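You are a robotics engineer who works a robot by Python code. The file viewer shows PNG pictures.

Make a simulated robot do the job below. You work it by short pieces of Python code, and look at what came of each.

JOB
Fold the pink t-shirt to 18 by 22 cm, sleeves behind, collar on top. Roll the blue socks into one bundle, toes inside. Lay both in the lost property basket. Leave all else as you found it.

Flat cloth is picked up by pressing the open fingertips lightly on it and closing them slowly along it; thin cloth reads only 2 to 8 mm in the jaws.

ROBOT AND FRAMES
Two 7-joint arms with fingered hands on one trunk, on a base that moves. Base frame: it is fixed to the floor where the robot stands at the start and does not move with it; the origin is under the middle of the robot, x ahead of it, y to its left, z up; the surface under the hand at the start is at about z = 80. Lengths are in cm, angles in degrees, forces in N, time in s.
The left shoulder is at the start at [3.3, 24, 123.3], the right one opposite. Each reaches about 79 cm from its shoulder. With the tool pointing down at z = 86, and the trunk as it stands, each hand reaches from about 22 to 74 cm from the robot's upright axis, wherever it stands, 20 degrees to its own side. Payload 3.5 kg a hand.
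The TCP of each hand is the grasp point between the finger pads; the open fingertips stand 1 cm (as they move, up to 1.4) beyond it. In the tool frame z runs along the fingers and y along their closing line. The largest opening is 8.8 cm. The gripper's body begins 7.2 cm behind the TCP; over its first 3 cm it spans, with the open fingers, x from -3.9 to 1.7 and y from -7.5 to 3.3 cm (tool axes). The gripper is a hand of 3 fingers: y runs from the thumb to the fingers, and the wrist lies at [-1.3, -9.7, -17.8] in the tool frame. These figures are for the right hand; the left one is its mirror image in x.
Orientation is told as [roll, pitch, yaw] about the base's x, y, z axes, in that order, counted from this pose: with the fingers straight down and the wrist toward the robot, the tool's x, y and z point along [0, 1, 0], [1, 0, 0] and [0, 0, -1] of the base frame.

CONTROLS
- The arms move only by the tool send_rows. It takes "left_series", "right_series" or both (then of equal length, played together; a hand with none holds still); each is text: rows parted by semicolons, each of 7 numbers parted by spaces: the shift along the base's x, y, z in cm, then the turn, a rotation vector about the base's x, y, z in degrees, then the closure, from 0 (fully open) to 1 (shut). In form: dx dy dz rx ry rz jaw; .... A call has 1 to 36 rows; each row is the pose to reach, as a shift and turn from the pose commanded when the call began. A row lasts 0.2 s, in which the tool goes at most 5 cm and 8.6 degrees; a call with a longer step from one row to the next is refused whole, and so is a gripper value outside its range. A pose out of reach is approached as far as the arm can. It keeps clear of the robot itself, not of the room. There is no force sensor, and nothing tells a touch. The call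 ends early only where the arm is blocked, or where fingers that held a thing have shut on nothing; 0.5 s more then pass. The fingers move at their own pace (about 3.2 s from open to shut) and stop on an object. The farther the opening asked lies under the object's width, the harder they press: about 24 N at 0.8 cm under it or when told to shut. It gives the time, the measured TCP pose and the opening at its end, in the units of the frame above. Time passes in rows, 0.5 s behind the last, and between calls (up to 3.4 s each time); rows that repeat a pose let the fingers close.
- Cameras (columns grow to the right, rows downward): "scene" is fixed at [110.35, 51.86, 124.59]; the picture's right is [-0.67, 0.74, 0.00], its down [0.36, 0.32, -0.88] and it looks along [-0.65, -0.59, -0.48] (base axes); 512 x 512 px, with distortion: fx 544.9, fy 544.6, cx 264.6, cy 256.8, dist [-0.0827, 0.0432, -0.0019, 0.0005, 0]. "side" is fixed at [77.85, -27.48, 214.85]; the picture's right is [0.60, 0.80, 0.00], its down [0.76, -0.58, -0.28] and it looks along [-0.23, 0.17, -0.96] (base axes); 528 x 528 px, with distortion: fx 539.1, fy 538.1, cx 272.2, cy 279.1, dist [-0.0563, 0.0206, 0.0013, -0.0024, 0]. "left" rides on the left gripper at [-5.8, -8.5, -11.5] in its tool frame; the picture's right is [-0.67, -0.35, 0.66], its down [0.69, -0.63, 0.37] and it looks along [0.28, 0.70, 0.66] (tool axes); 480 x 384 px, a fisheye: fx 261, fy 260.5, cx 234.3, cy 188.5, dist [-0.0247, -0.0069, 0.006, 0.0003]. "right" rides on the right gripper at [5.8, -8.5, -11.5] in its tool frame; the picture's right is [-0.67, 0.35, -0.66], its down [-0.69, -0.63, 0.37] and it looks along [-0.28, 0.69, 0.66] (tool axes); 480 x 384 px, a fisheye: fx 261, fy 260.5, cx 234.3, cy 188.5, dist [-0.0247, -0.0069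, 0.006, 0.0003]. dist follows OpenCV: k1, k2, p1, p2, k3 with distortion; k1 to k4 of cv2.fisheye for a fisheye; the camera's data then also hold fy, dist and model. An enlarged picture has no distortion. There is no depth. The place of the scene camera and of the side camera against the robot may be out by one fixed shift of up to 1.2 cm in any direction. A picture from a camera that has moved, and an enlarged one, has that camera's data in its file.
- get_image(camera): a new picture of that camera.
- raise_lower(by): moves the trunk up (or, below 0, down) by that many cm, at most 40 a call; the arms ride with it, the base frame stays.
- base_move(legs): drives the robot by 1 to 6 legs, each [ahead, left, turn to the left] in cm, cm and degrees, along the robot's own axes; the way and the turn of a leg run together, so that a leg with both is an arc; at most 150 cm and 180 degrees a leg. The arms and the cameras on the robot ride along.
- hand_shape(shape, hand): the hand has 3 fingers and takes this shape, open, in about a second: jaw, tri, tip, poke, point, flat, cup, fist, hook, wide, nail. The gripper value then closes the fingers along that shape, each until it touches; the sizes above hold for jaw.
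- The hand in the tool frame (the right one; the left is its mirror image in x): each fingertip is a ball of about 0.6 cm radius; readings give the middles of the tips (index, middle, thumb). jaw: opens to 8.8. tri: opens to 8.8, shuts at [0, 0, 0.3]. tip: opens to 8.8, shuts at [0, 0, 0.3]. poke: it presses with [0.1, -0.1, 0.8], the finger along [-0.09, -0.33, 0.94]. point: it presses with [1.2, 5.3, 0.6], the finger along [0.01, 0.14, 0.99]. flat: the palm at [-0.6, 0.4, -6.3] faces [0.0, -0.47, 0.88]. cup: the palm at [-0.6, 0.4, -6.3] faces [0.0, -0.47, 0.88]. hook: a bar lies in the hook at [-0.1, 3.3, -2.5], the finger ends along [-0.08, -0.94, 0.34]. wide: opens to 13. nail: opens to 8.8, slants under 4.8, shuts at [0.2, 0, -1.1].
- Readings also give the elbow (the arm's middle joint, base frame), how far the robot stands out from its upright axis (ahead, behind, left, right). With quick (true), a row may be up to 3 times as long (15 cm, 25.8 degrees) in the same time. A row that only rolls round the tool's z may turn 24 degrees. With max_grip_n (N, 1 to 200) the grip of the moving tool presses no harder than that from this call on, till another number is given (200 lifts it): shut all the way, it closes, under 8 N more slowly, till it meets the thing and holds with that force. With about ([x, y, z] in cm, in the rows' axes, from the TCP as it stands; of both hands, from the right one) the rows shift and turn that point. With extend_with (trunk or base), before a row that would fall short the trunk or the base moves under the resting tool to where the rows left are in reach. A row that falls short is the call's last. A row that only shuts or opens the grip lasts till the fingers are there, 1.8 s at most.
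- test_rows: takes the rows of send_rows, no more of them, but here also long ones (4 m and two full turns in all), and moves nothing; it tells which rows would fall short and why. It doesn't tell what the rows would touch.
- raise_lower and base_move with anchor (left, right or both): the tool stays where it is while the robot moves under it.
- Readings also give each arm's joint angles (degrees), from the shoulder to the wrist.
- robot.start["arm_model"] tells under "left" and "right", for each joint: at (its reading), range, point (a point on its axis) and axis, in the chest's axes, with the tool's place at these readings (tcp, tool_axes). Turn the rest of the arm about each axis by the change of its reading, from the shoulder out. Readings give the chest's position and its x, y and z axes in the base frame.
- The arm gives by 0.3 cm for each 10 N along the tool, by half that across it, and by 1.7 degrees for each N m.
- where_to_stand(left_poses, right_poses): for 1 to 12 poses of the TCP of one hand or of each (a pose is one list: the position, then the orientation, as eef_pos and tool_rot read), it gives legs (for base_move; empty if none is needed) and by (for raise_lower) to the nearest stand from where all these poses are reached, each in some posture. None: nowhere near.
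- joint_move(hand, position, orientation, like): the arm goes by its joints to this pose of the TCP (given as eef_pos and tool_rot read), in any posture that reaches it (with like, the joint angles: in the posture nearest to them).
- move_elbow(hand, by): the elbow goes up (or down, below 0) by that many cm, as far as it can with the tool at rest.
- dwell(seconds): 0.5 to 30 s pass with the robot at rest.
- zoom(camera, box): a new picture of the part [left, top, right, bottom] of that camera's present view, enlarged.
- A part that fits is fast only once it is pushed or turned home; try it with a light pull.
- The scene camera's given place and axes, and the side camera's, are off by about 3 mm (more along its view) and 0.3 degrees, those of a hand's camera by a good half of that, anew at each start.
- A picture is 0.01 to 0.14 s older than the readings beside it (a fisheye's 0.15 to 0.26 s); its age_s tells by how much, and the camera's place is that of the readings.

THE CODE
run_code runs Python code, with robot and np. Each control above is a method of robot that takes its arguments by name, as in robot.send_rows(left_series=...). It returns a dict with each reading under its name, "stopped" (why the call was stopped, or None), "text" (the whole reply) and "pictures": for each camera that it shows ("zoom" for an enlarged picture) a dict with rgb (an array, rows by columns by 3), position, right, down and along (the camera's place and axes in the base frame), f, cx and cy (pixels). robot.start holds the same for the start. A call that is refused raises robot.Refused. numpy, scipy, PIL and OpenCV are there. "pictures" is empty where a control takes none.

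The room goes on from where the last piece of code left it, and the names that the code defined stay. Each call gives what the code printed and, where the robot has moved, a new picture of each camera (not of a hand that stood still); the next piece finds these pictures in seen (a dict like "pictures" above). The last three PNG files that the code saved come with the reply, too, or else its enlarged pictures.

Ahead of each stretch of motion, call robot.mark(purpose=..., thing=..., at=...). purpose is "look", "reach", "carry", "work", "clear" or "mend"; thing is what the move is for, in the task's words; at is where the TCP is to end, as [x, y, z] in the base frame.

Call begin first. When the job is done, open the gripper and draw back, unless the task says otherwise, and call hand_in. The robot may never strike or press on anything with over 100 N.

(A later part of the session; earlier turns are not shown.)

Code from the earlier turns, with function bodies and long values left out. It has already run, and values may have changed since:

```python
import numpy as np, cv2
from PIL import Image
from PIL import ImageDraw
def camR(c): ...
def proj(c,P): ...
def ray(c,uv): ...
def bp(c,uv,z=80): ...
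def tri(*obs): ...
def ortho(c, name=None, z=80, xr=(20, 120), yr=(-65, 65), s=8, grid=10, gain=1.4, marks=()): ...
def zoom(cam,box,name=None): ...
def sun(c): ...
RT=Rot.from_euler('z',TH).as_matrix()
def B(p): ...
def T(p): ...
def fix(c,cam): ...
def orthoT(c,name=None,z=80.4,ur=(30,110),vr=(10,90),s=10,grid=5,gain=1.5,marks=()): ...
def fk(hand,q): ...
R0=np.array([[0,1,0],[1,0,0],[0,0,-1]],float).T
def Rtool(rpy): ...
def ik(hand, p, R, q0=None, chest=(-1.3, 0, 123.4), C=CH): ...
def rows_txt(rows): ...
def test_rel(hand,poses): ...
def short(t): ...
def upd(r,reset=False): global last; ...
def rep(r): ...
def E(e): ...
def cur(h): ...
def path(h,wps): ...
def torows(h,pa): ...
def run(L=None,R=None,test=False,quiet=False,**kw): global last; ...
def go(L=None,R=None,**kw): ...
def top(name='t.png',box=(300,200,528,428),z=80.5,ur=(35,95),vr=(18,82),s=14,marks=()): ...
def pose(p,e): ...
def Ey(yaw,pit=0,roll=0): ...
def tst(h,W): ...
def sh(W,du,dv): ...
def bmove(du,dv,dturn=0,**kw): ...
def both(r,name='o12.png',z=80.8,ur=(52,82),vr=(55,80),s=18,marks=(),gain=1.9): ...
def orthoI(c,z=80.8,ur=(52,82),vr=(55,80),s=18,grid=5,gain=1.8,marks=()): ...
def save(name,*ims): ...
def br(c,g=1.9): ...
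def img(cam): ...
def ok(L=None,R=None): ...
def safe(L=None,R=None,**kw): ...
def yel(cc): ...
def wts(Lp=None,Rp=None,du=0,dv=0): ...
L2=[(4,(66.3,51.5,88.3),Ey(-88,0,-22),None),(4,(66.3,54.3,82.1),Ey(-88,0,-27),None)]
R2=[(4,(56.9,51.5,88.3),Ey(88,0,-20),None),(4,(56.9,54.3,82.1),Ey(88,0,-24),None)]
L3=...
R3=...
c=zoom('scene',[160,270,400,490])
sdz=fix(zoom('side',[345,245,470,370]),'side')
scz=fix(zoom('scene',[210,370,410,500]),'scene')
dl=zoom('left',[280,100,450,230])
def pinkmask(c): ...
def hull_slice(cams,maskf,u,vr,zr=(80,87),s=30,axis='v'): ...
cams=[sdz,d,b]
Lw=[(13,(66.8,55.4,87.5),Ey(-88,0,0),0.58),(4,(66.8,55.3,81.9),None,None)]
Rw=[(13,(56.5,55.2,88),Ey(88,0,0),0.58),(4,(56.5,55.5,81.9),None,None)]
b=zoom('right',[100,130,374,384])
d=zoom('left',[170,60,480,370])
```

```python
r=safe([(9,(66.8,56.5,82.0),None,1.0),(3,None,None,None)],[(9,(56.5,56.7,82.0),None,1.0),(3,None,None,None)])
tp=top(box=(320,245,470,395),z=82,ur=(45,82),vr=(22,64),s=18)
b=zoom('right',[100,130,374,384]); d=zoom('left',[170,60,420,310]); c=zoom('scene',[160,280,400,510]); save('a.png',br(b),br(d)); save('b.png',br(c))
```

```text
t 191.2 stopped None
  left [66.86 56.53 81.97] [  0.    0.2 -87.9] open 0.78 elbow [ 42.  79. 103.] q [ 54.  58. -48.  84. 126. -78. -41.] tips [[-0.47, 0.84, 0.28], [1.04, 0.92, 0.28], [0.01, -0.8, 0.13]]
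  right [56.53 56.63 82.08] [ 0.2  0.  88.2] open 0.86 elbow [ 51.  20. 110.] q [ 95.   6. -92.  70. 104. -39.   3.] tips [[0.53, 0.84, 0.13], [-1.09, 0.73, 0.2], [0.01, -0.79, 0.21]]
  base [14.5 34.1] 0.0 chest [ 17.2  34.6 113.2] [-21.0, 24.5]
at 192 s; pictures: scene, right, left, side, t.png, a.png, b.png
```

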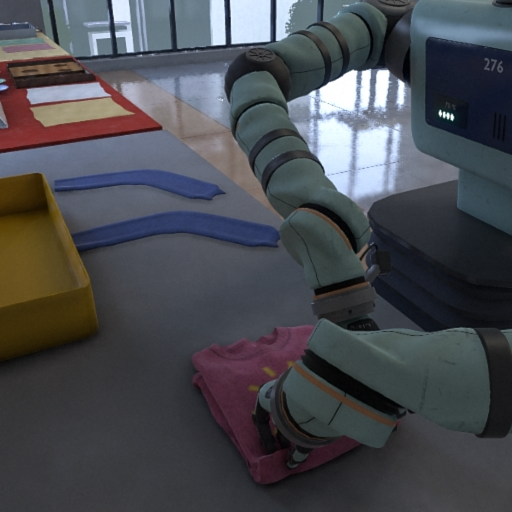

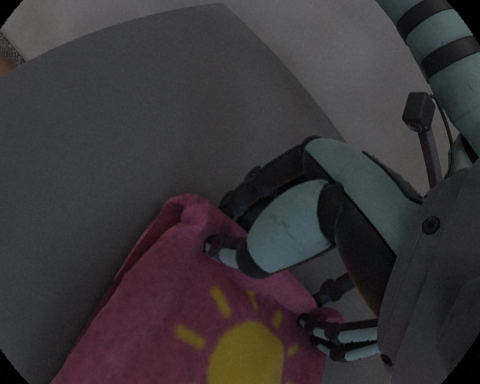

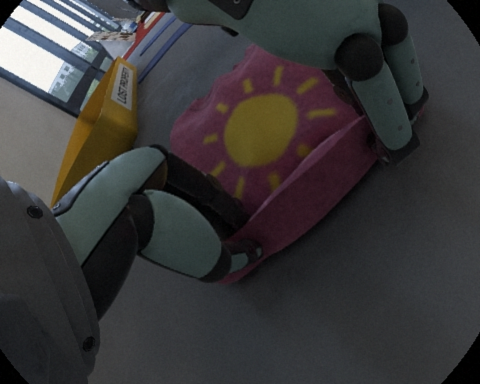

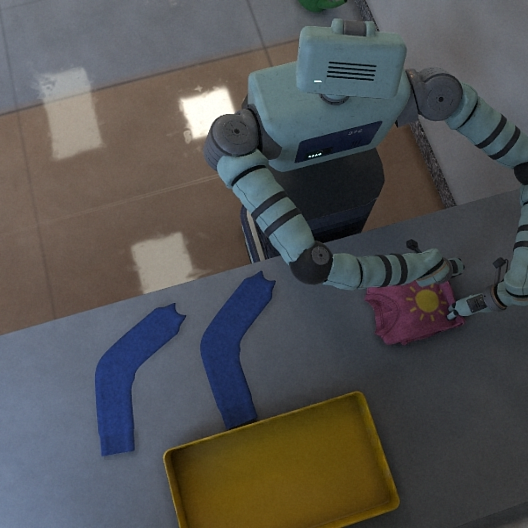

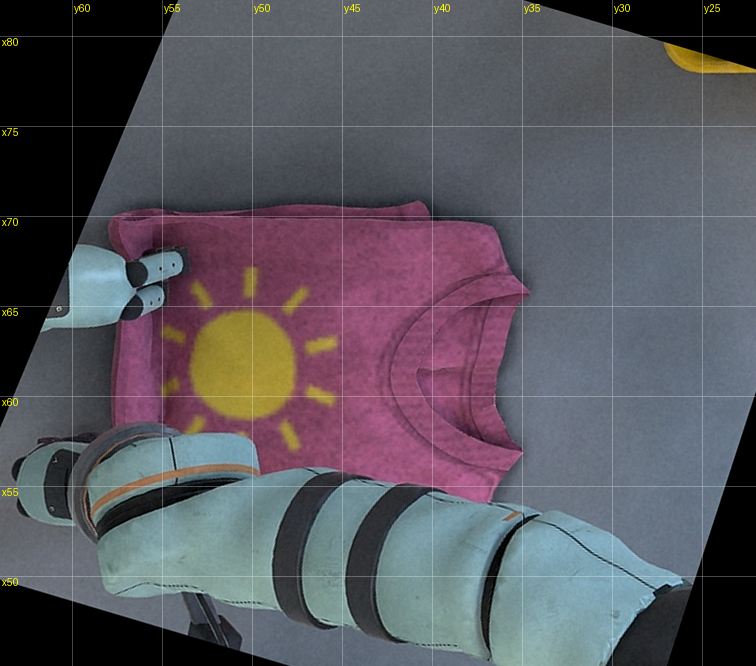

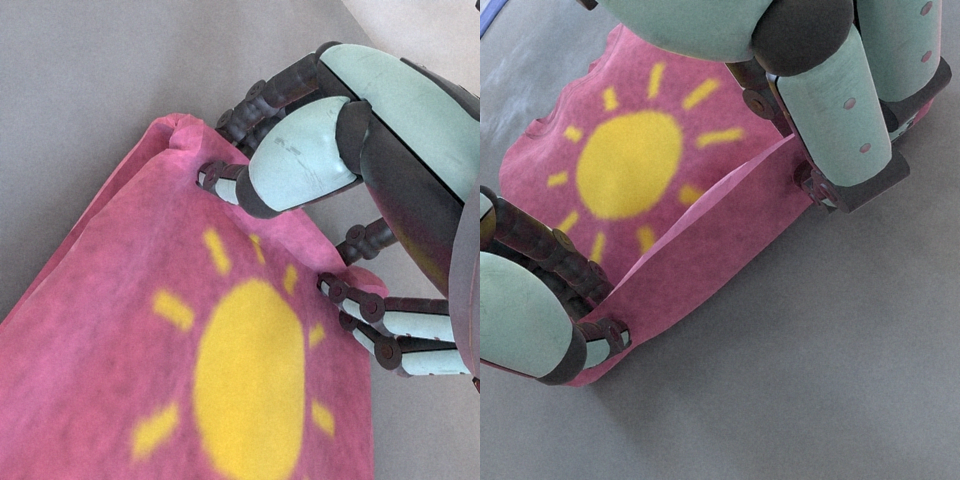

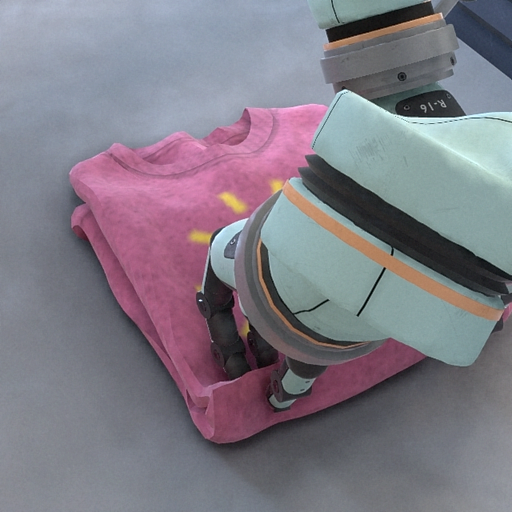

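```python
L2=[(7,(66.8,50.5,93.5),Ey(-88,0,-10),None),(1,None,None,None),(4,(66.8,54.3,88.5),Ey(-88,0,-16),None),(4,(66.8,56.8,82.3),Ey(-88,0,-22),None)]
R2=[(7,(56.5,50.5,93.5),Ey(88,0,-10),None),(1,None,None,None),(4,(56.5,54.3,88.5),Ey(88,0,-14),None),(4,(56.5,56.8,82.3),Ey(88,0,-18),None)]
r=safe(L2,R2)
tp=top(box=(320,245,470,395),z=82,ur=(45,82),vr=(22,64),s=18)
b=zoom('right',[100,130,374,384]); d=zoom('left',[170,60,420,310]); c=zoom('scene',[160,280,400,510]); save('a.png',br(b),br(d)); save('b.png',br(c))
```

```text
t 200.0 stopped None
  left [66.87 56.88 82.28] [ -1.  -21.8 -87.8] open 0.78 elbow [ 40.  79. 100.] q [ 45.  54. -36.  74. 146. -83. -59.] tips [[-0.47, 0.84, 0.28], [1.04, 0.92, 0.28], [-0.05, -0.71, 0.09]]
  right [56.49 56.71 82.37] [-0.5 18.1 88. ] open 0.75 elbow [ 49.  27. 111.] q [102.  -6. -93.  53. 118. -62.   5.] tips [[0.54, 0.72, 0.34], [-0.94, 0.75, 0.22], [0.0, -0.86, 0.2]]
  base [14.5 34.1] 0.0 chest [ 17.2  34.7 113.2] [-21.0, 24.5]
at 200 s; pictures: scene, right, left, side, t.png, a.png, b.png
```

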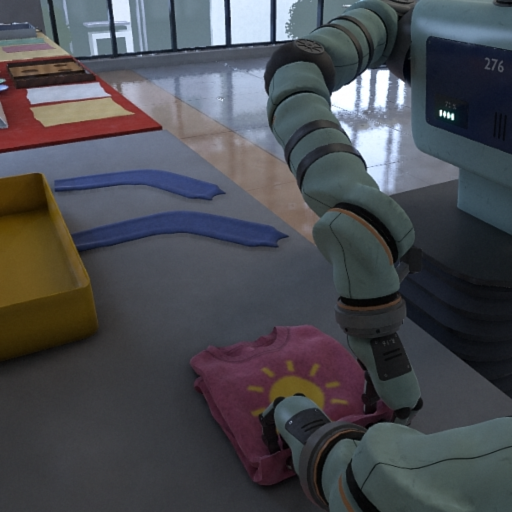

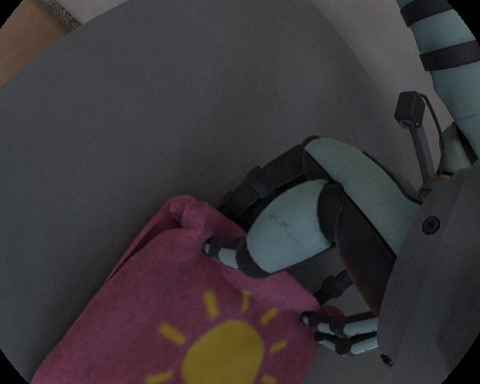

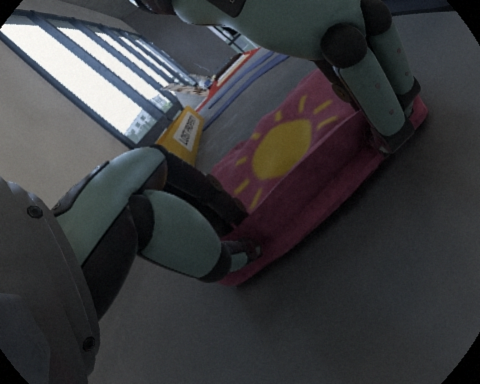

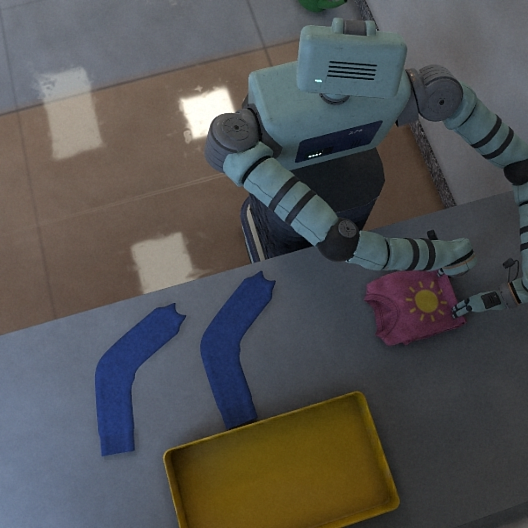

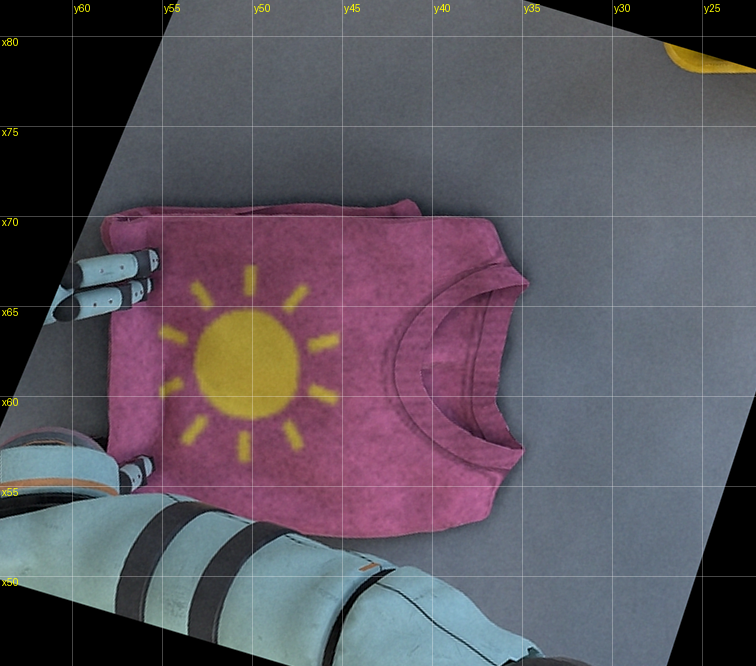

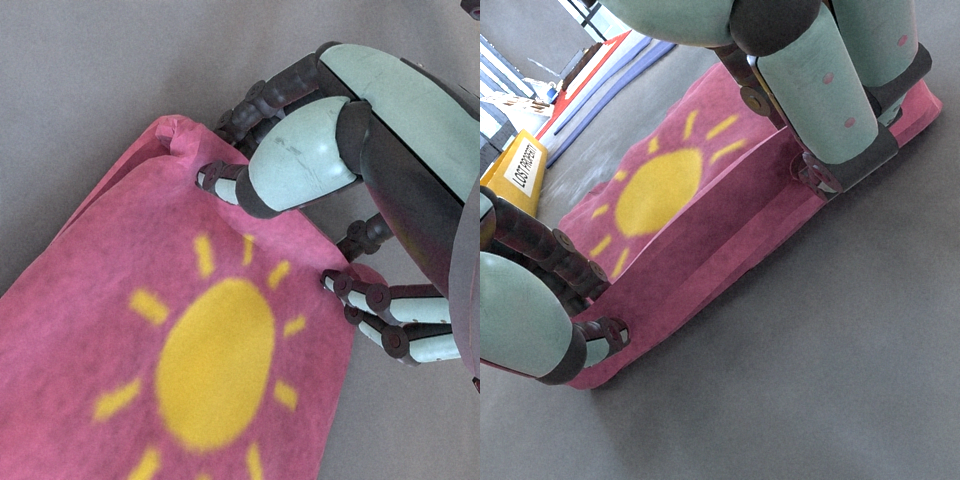

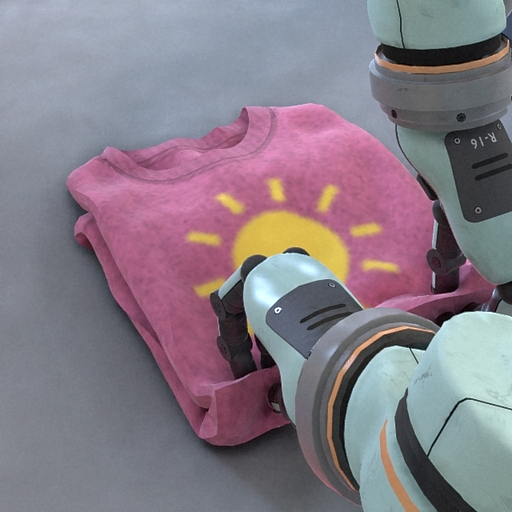

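```python
robot.mark(purpose='clear',thing='pink t-shirt',at=B([64,62,94]).round(1).tolist())
L3=[(4,(66.8,56.2,81.9),Ey(-88,0,4),None),(5,(66.8,56.7,82.1),None,0.58),(4,(66.7,56.7,88),Ey(-86,0,0),None),(12,(63,64,97),Ey(-35,0,0),None)]
R3=[(4,(56.5,56.2,81.9),Ey(88,0,4),None),(5,(56.5,56.7,82.1),None,0.58),(4,(56.5,56.2,88),Ey(86,0,0),None),(12,(58,22,96),Ey(30,0,0),None)]
r=safe(L3,R3)
tp=top(box=(320,245,470,395),z=82,ur=(45,82),vr=(22,64),s=18); b=zoom('right',[0,0,260,240]); c=zoom('scene',[160,270,420,510]); save('a.png',br(b),br(c)); d=zoom('left',[230,10,450,230]); 
Image.fromarray(np.vstack([hull_slice([tp,d],pinkmask,u,(30,61)) for u in (56,61.5,67)])).save('b.png')
```

```text
t 207.2 stopped None
  left [63.07 63.95 97.07] [ -0.2   0.1 -34.9] open 3.69 elbow [ 32.  87. 117.] q [ 56.  94. -45. 118. 107. -57.  22.] tips [[-0.5, 2.48, 0.23], [0.9, 2.48, 0.3], [-0.1, -2.52, 0.3]]
  right [58.03 21.9  96.08] [ 0.1  0.1 30.2] open 3.61 elbow [ 42.  -9. 127.] q [ 118.   73. -110.  136.   70.  -51.   88.] tips [[0.48, 2.51, 0.29], [-1.03, 2.33, 0.29], [-0.05, -2.49, 0.38]]
  base [14.5 34.1] 0.0 chest [ 17.2  34.5 113.2] [-21.0, 24.5]
at 207 s; pictures: scene, right, left, side, t.png, a.png, b.png
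```

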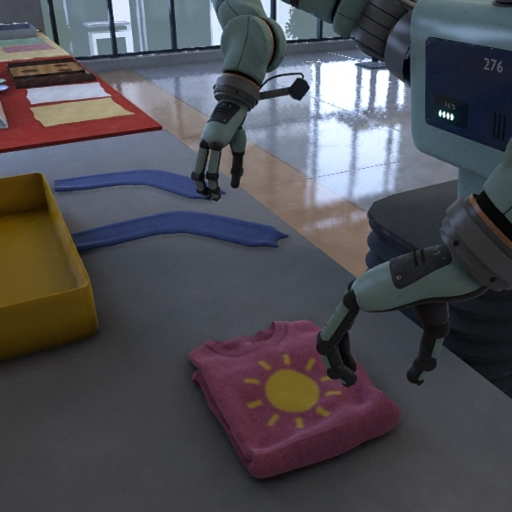

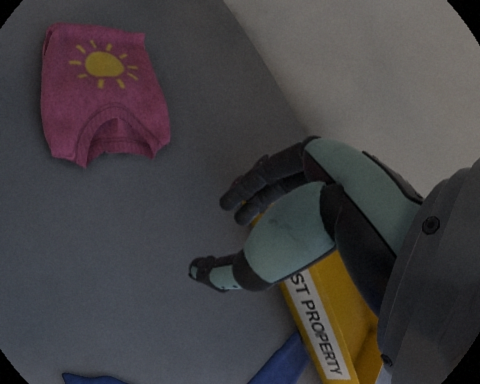

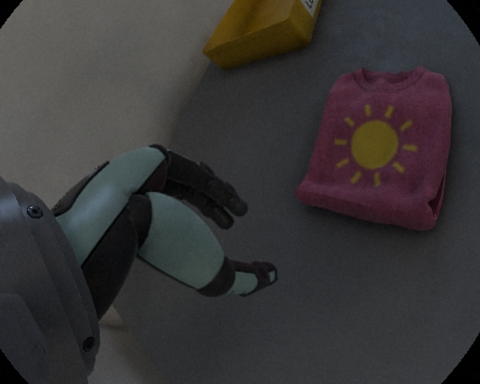

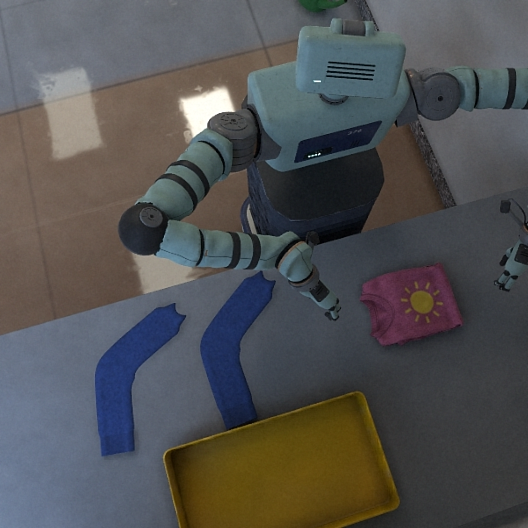

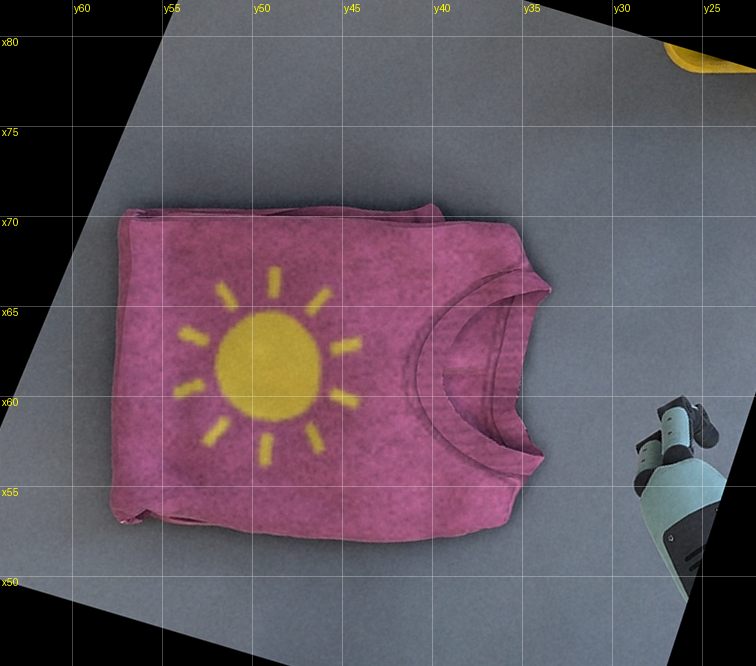

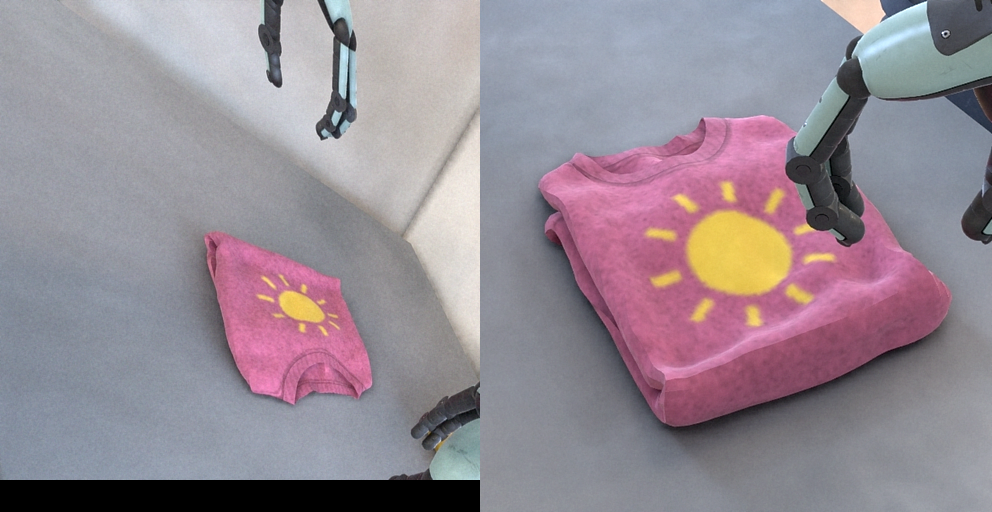

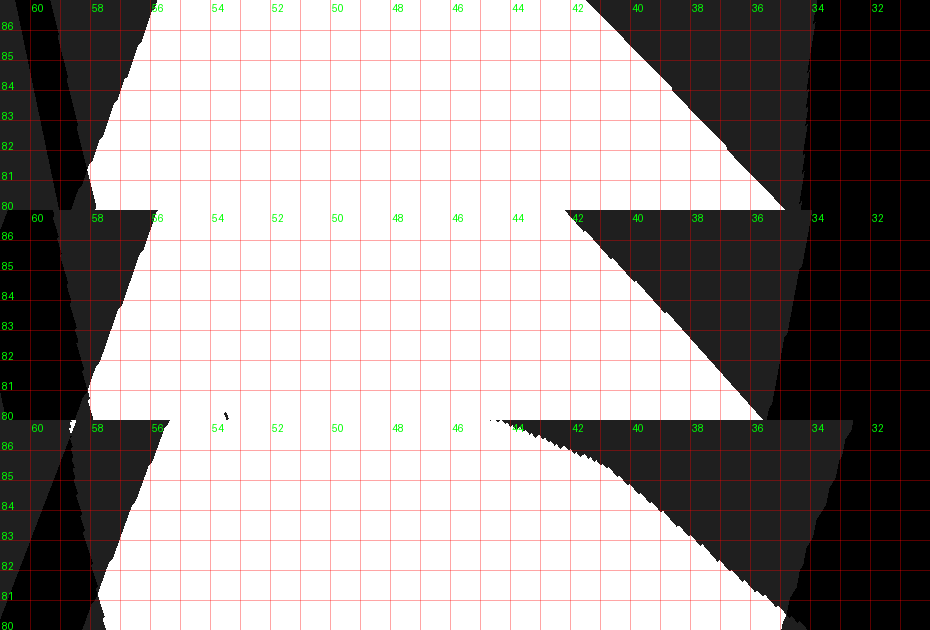

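```python
sdz=fix(zoom('side',[345,245,470,370]),'side'); scz=fix(zoom('scene',[170,300,390,500]),'scene')
A=yel(sdz);Bq=yel(scz)
for p,s in A:
    best=min(((tri((sdz,p),(scz,q)),q) for q,_ in Bq),key=lambda t:t[0][1][0]+0.15*abs(t[0][0][2]-83))
    print(p,s,T(best[0][0]).round(1),best[0][1])
s1=fix(zoom('side',[365,310,420,365]),'side'); s2=fix(zoom('scene',[175,335,260,420]),'scene')
save('a.png',br(s1,2.2),br(s2,2.2))
e=zoom('right',[25,10,185,180]); save('b.png',br(e,2.3),br(zoom('left',[390,60,470,235]),2.3))
```

```text
[299.0, 169.0] 239 [57.2 49.1 82.6] [0.03, 0.03]
[346.0, 172.0] 223 [58.1 51.7 82.9] [0.11, 0.11]
[261.0, 191.0] 194 [57.7 46.3 82.8] [0.12, 0.12]
[323.0, 240.0] 7130 [61.7 49.  82.4] [0.07, 0.07]
[383.0, 201.0] 233 [60.4 53.4 82.5] [0.09, 0.09]
[249.0, 232.0] 242 [60.  44.6 83.1] [0.12, 0.12]
[397.0, 246.0] 241 [63.2 53.3 82.1] [0.12, 0.12]
[264.0, 276.0] 255 [62.8 44.5 83.2] [0.12, 0.12]
[382.0, 289.0] 203 [65.4 51.5 82. ] [0.13, 0.13]
[302.0, 308.0] 219 [65.3 46.  83. ] [0.15, 0.15]
[346.0, 313.0] 230 [66.2 48.7 82.2] [0.13, 0.13]
at 207 s; pictures: a.png, b.png
```

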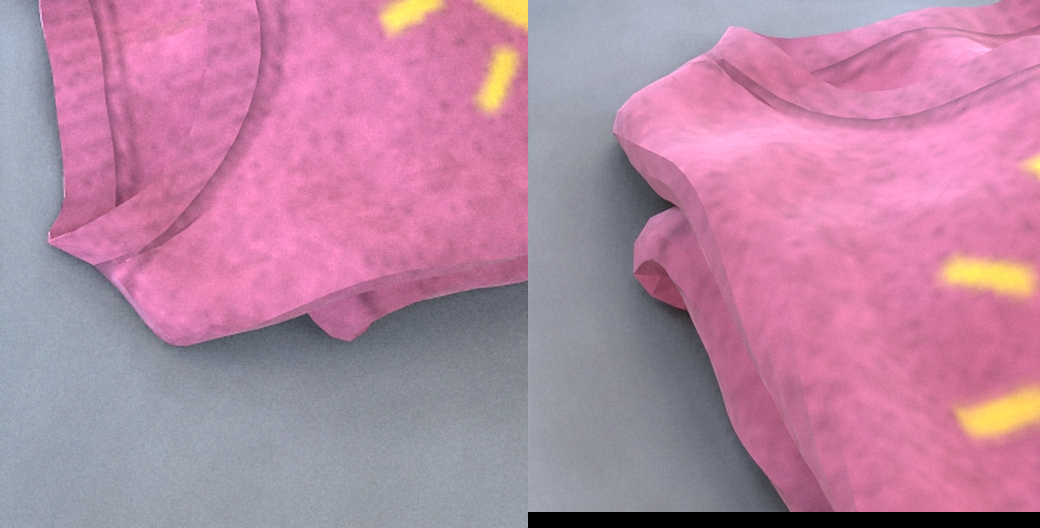

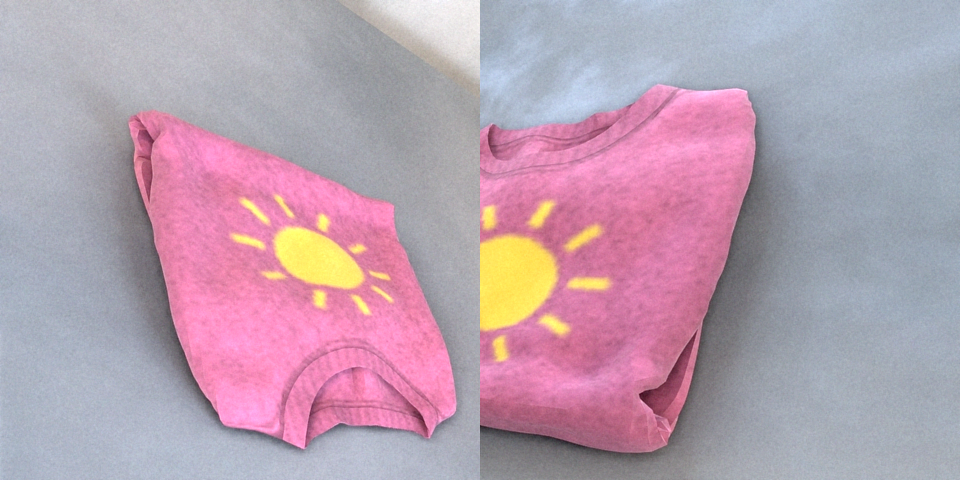

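```python
for nm,o in [('hem corner',((s1,(350,341)),(s2,(105,275)))),('hem corner2',((s1,(326,337)),(s2,(106,243)))),('shoulder',((s1,(176,345)),(s2,(87,133)))),('neck',((s1,(49,238)),(s2,(202,27))))]:
    P,er=tri(*o); print(nm,T(P).round(2),er)
for z in (80.3,81,82,83):
    print(z,'bottom edge',T(bp(s1,(450,297),z)).round(2),T(bp(s2,(190,385),z)).round(2),' top edge',T(bp(s1,(400,281),z)).round(2),T(bp(s2,(205,310),z)).round(2))
```

```text
hem corner [70.52 40.5  80.72] [0.13, 0.13]
hem corner2 [70.26 39.86 80.95] [0.13, 0.13]
shoulder [69.29 36.06 80.64] [0.14, 0.14]
neck [65.68 33.79 80.65] [0.08, 0.08]
80.3 bottom edge [70.27 43.55 80.3 ] [69.88 43.74 80.3 ]  top edge [69.48 42.43 80.3 ] [68.83 41.92 80.3 ]
81 bottom edge [70.33 43.34 81.  ] [70.12 44.44 81.  ]  top edge [69.55 42.22 81.  ] [69.09 42.65 81.  ]
82 bottom edge [70.42 43.04 82.  ] [70.47 45.44 82.  ]  top edge [69.65 41.93 82.  ] [69.46 43.69 82.  ]
83 bottom edge [70.51 42.74 83.  ] [70.81 46.45 83.  ]  top edge [69.75 41.64 83.  ] [69.83 44.74 83.  ]
at 207 s; pictures: none, as the robot has not moved
```

```python
def tcp_for(tip_pos,e,tip_tool): return tuple(np.array(tip_pos,float)-E(e).as_matrix()@R0@np.array(tip_tool,float))
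eR=E((0,-5,55)); th=(0.1,-5.0,0.1)
robot.mark(purpose='mend',thing='pink t-shirt',at=B(tcp_for((69.9,40.9,80.8),eR,th)).round(1).tolist())
Lw=[(10,(61.5,50.5,87),Ey(-88,0,-2),0.58),(4,(61.5,49.7,82.25),None,None),(8,None,None,None)]
Rw=[(14,tcp_for((72.3,40.8,85),eR,th),eR,0.0),(4,tcp_for((70.9,40.9,81.9),eR,th),None,None),(3,tcp_for((69.85,40.9,80.75),eR,th),None,None),(1,None,None,None)]
go(Lw,Rw,test=True)
r=safe(Lw,Rw)
s2=zoom('scene',[150,300,290,440]); b=zoom('right',[100,220,264,384]); save('a.png',br(s2,2.2),br(b,2.2))
```

```text
left rows 22 max step 2.3 5.3
right rows 22 max step 3.75 1.8
every row is in reach
t 212.0 stopped None
  left [61.56 49.76 82.26] [ -0.1  -1.9 -88. ] open 3.69 elbow [ 41.  80. 103.] q [ 52.  58. -51. 101. 116. -68. -30.] tips [[-0.5, 2.48, 0.23], [0.9, 2.48, 0.3], [-0.1, -2.52, 0.3]]
  right [72.86 44.83 81.31] [ 0.1 -5.  55. ] open 8.79 elbow [ 53.  13. 112.] q [  96.   19. -103.   66.   91.  -23.   27.] tips [[0.62, 4.88, 0.22], [-0.93, 5.01, 0.29], [0.06, -4.95, 0.07]]
  base [14.5 34.1] 0.0 chest [ 17.3  34.6 113.2] [-21.0, 24.5]
at 212 s; pictures: scene, right, left, side, a.png
```

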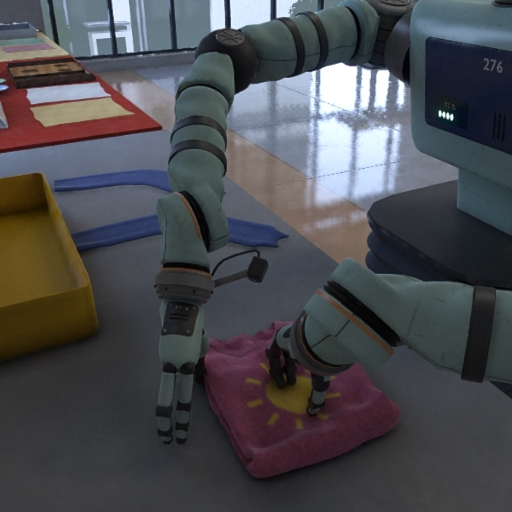

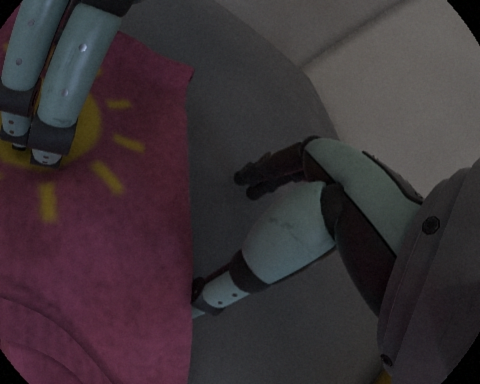

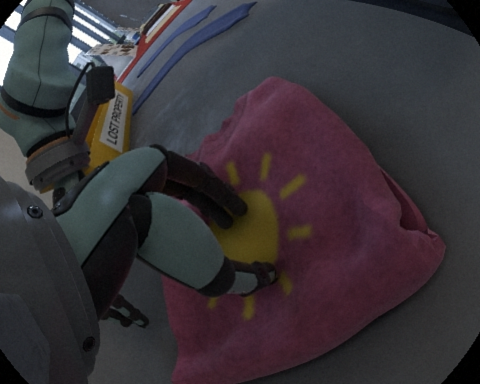

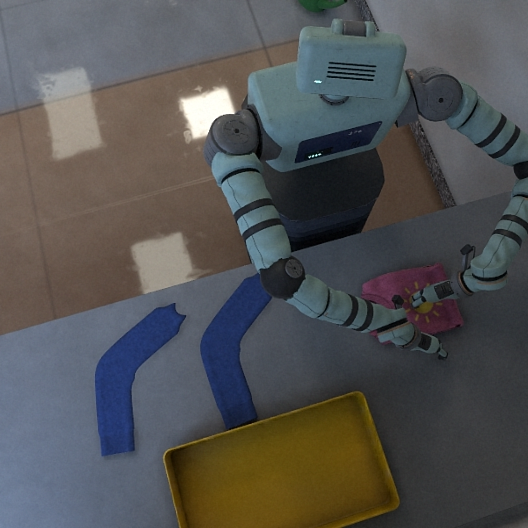

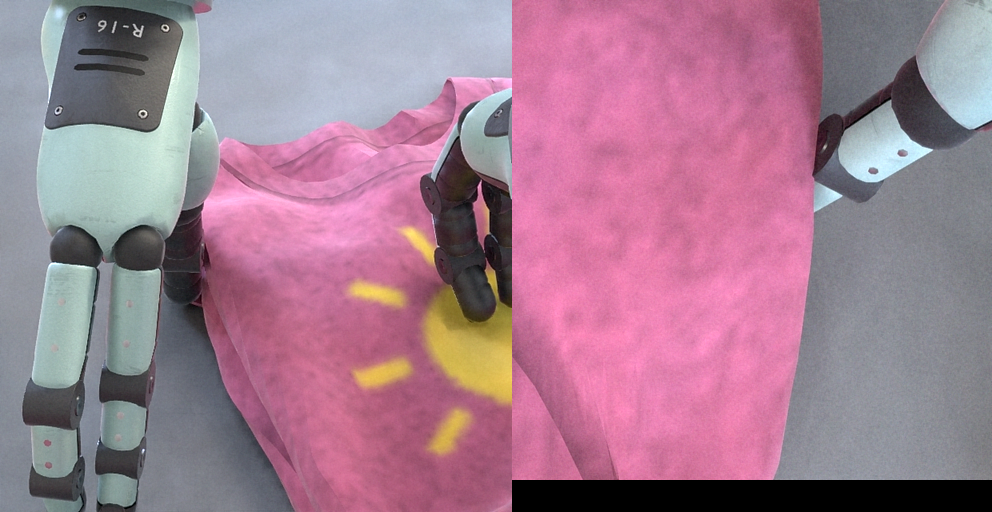

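```python
robot.mark(purpose='mend',thing='pink t-shirt',at=B([61.5,54.2,82.2]).round(1).tolist())
Lw=[(2,(61.5,49.7,82.1),None,None),(10,(61.5,54.0,82.1),None,None)]
Rw=[(2,tcp_for((69.85,40.9,80.45),eR,th),None,None),(10,None,None,None)]
r=safe(Lw,Rw)
s2=zoom('scene',[150,290,420,510]); b=zoom('left',[170,40,480,384]); save('a.png',br(s2,2.2),br(b,2.2)); tp=top(box=(330,240,480,390),z=82,ur=(45,82),vr=(26,68),s=18)
```

```text
t 215.5 stopped None
  left [61.54 54.04 82.06] [ -0.1  -1.9 -88. ] open 3.69 elbow [ 39.  81. 103.] q [ 49.  63. -48. 100. 121. -70. -36.] tips [[-0.4, 2.44, 0.37], [0.9, 2.48, 0.3], [-0.1, -2.52, 0.3]]
  right [72.88 44.87 81.21] [ 0.  -4.8 55.1] open 8.79 elbow [ 53.  14. 112.] q [  96.   19. -103.   65.   92.  -24.   26.] tips [[0.62, 4.88, 0.22], [-0.93, 5.01, 0.29], [0.06, -4.95, 0.07]]
  base [14.5 34.1] 0.0 chest [ 17.2  34.6 113.2] [-21.0, 24.5]
at 216 s; pictures: scene, right, left, side, a.png, t.png
```

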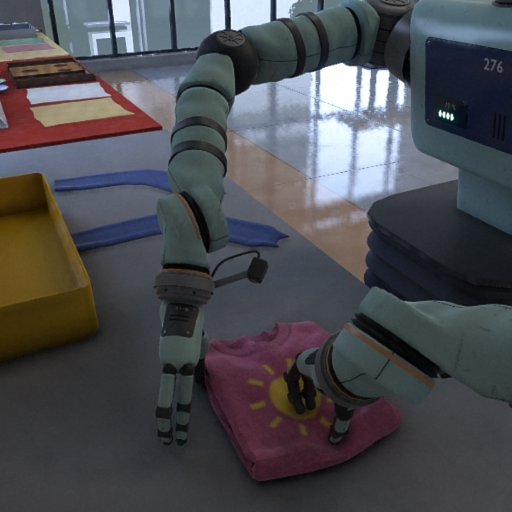

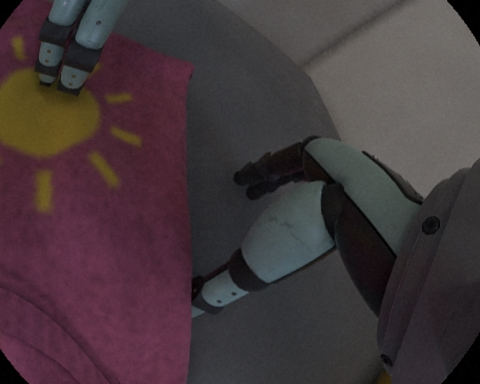

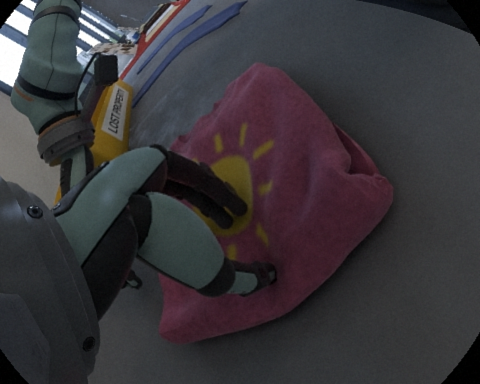

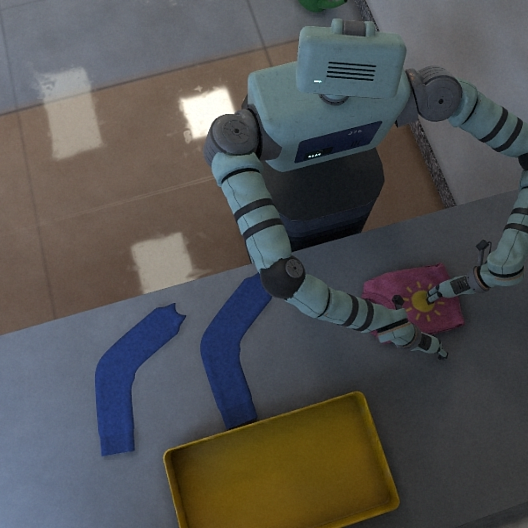

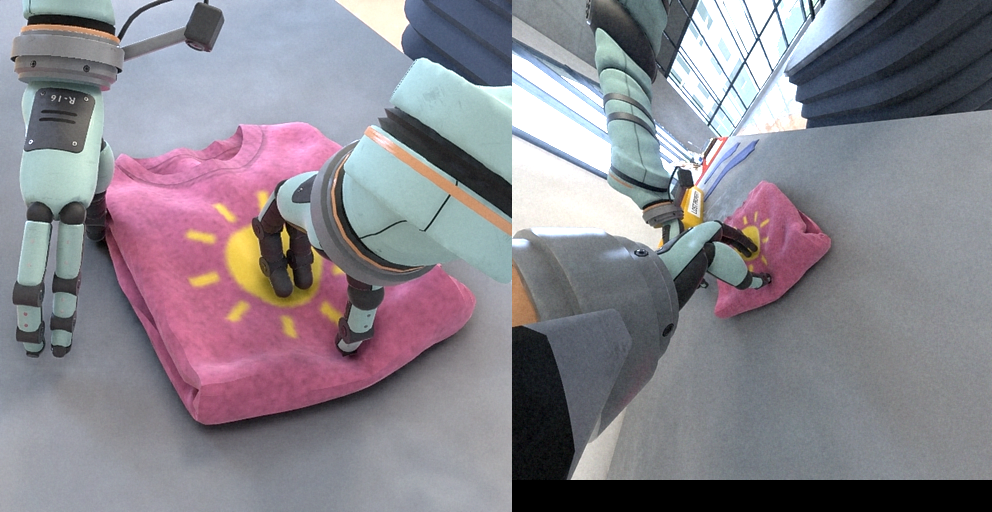

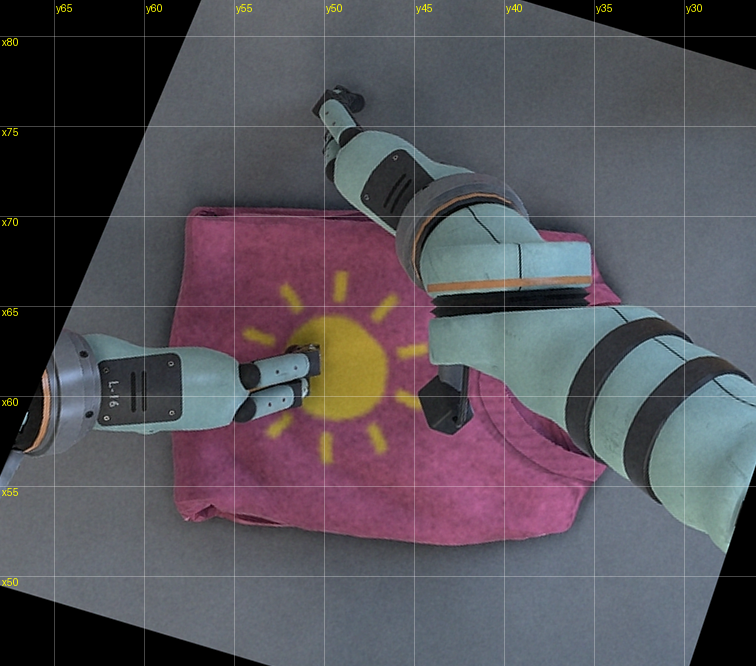

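```python
eL=Ey(-88,0,16); fg=(0.2,2.46,0.33)
Lw=[(3,tcp_for((61.5,51.3,81.6),eL,fg),eL,None),(2,tcp_for((61.5,51.3,81.0),eL,fg),None,None),(1,None,None,None),(6,tcp_for((61.5,53.6,81.0),eL,fg),None,None)]
print(Lw[-1][1])
r=safe(Lw,None)
s2=zoom('scene',[150,290,420,510]); b=zoom('left',[170,40,430,300]); save('a.png',br(s2,2.2),br(b,2.2)); tp=top(box=(330,240,480,390),z=82,ur=(45,82),vr=(26,68),s=18)
```

```text
(np.float64(61.21426907270803), np.float64(55.86559342106538), np.float64(81.99294727333034))
t 219.1 stopped None
  left [61.32 55.66 82.24] [  0.8  15.5 -87.9] open 3.69 elbow [ 42.  80. 106.] q [ 59.  63. -58. 104. 110. -78. -19.] tips [[-0.4, 2.44, 0.37], [0.92, 2.55, 0.44], [-0.1, -2.52, 0.3]]
  right [72.8  44.89 81.27] [ 0.1 -4.8 55. ] open 7.98 elbow [ 53.  14. 112.] q [  96.   19. -103.   65.   92.  -24.   26.] tips [[0.62, 4.88, 0.22], [-0.93, 5.01, 0.29], [0.07, -4.6, 0.17]]
  base [14.5 34.1] 0.0 chest [ 17.1  34.6 113.2] [-21.0, 24.5]
at 220 s; pictures: scene, right, left, side, a.png, t.png
```

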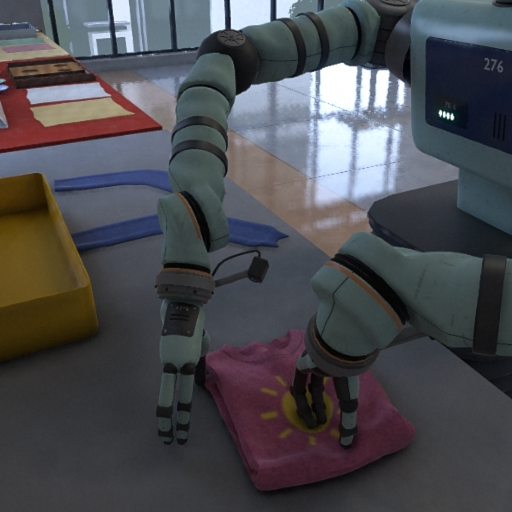

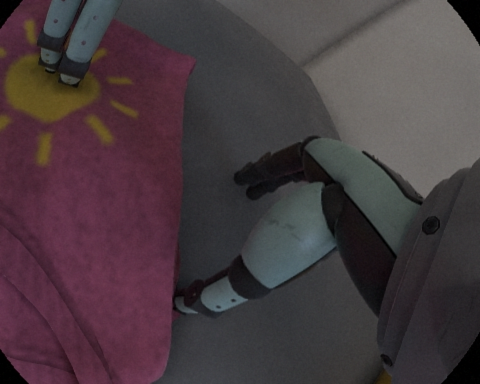

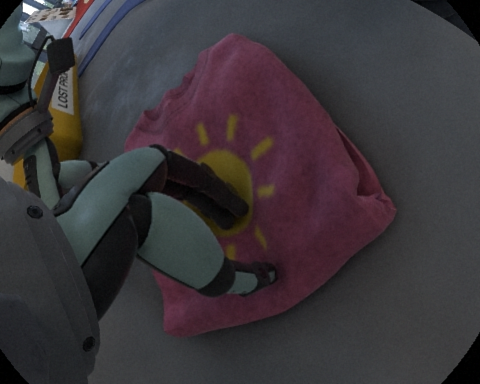

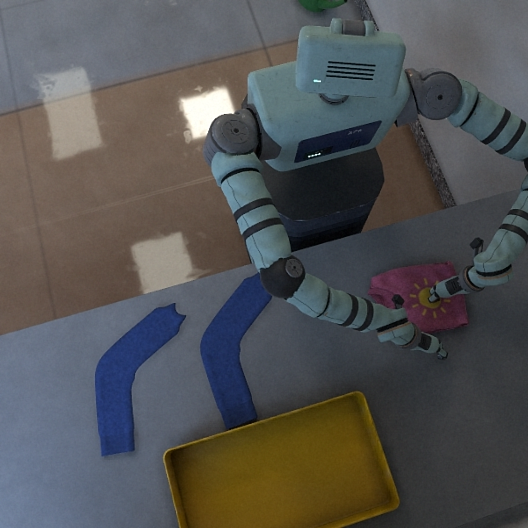

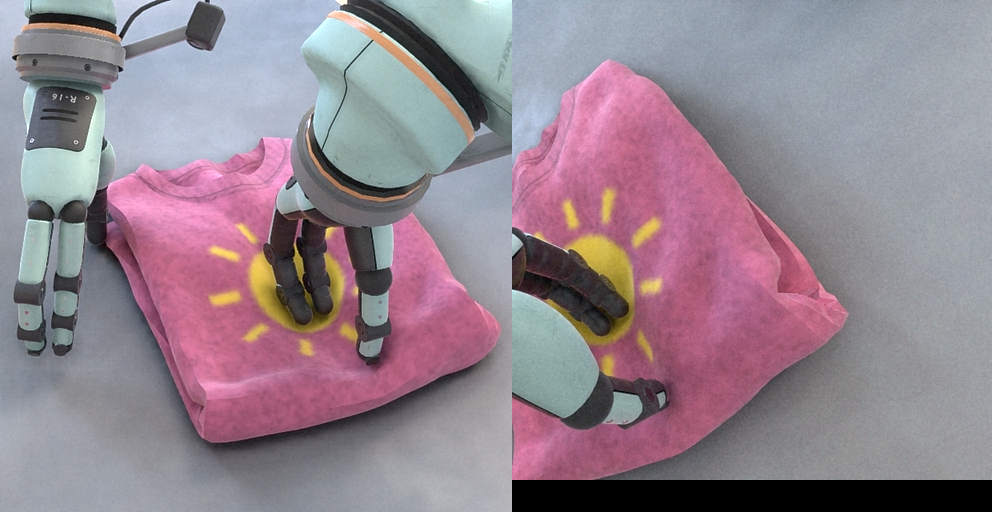

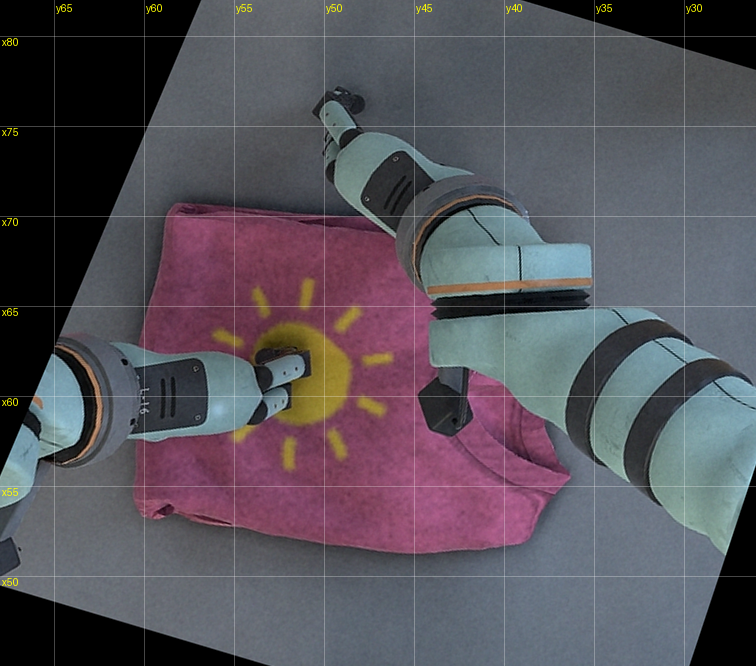

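```python
def hh(j): return 0.6+4.38*(1-j)
def Lf(j,roll,p=(61.5,53.6,81.05)):
    e=Ey(-88,0,roll); return tcp_for(p,e,(0.2,hh(j),0.33)),e,j
robot.mark(purpose='mend',thing='pink t-shirt',at=B(Lf(0.52,-4)[0]).round(1).tolist())
Lw=[(6,*Lf(0.17,14)),(3,*Lf(0.17,-3)),(7,*Lf(0.54,-4)),(1,None,None,None),(3,*Lf(0.4,-3)),(3,*Lf(0.4,0,(61.5,53.6,87)))]
Rw=[(2,tcp_for((70.6,40.9,81.8),eR,th),None,None),(4,tcp_for((72,40,87),eR,th),None,None),(17,(62,20,95),(0,0,25),0.58)]
r=safe(Lw,Rw)
tp=top(box=(330,240,480,390),z=82,ur=(45,82),vr=(26,68),s=18); s2=zoom('scene',[160,290,430,510]); b=zoom('left',[170,40,430,300]); save('a.png',br(s2,2.2),br(b,2.2))
```

```text
t 225.7 stopped None
  left [61.29 56.83 87.32] [  0.1   0.  -87.8] open 5.41 elbow [ 39.  83. 107.] q [ 52.  71. -47. 104. 128. -74. -34.] tips [[-0.48, 3.27, 0.3], [1.0, 3.29, 0.38], [-0.04, -3.29, 0.25]]
  right [62.04 19.93 95.  ] [ 0.2  0.1 25.1] open 3.74 elbow [ 43.  -8. 127.] q [ 120.   71. -117.  128.   69.  -46.   87.] tips [[0.47, 2.45, 0.43], [-0.93, 2.46, 0.35], [0.0, -2.44, 0.17]]
  base [14.5 34.1] 0.0 chest [ 17.3  34.6 113.2] [-21.0, 24.5]
at 226 s; pictures: scene, right, left, side, t.png, a.png
```

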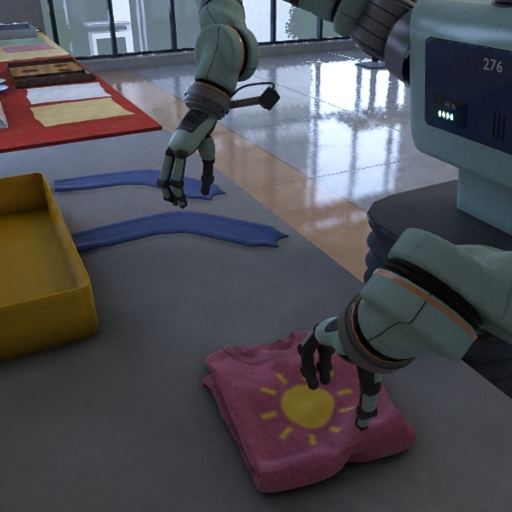

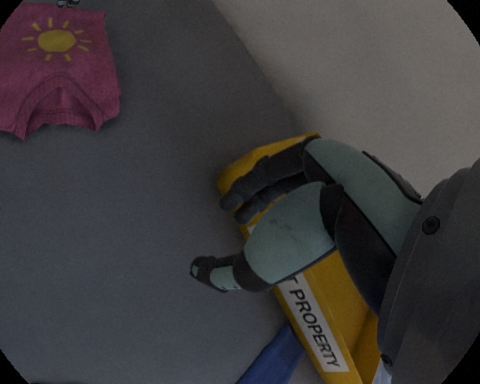

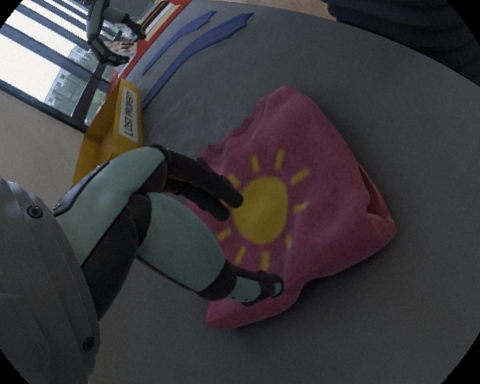

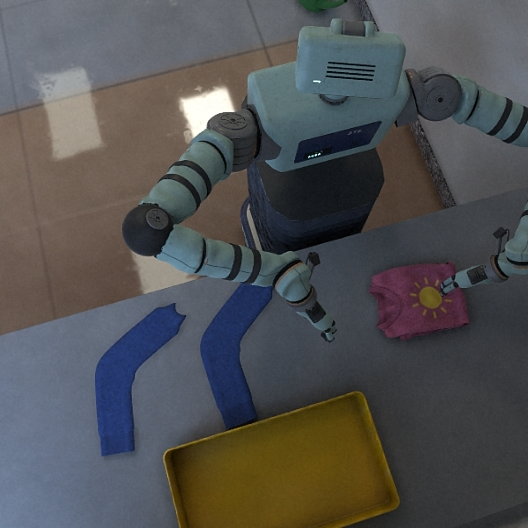

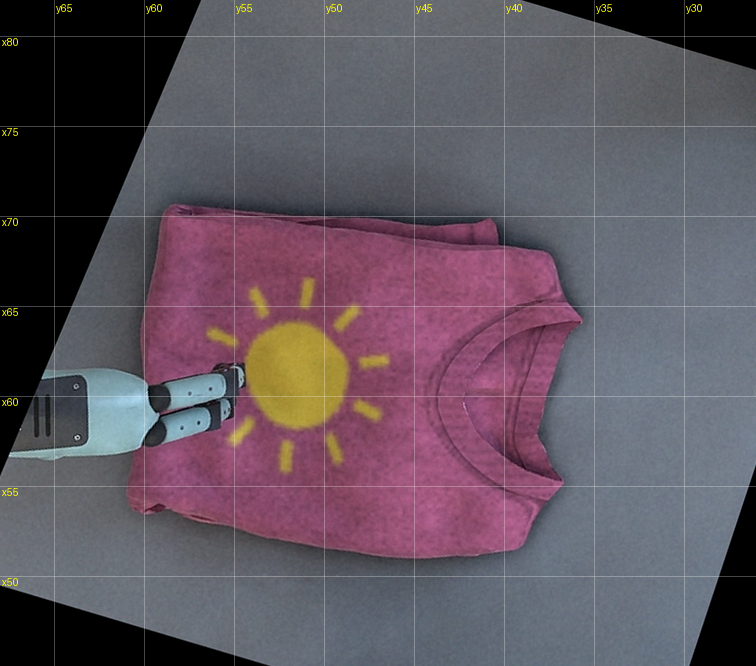

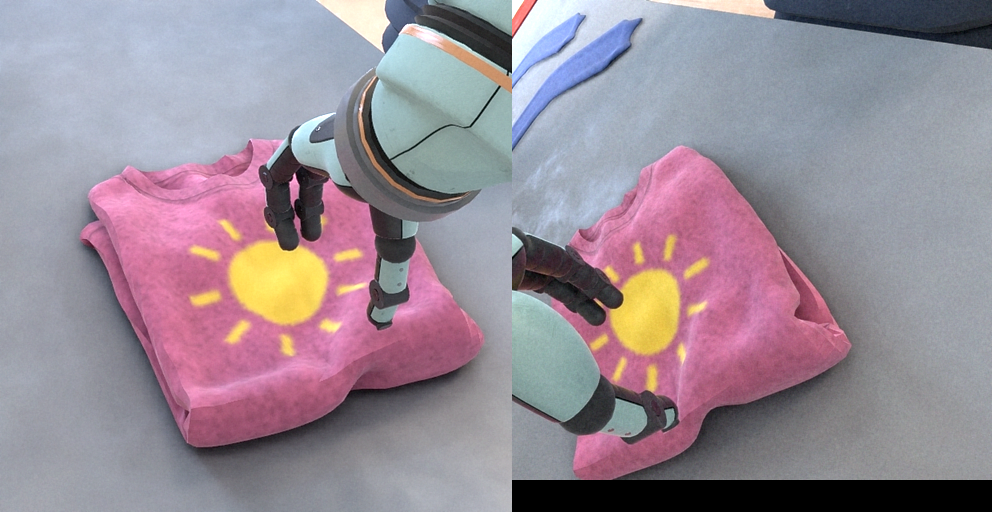

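```python
s=img('side'); sc=img('scene')
save('a.png', s['rgb'], sc['rgb'])
```

```text
at 226 s; pictures: a.png
```

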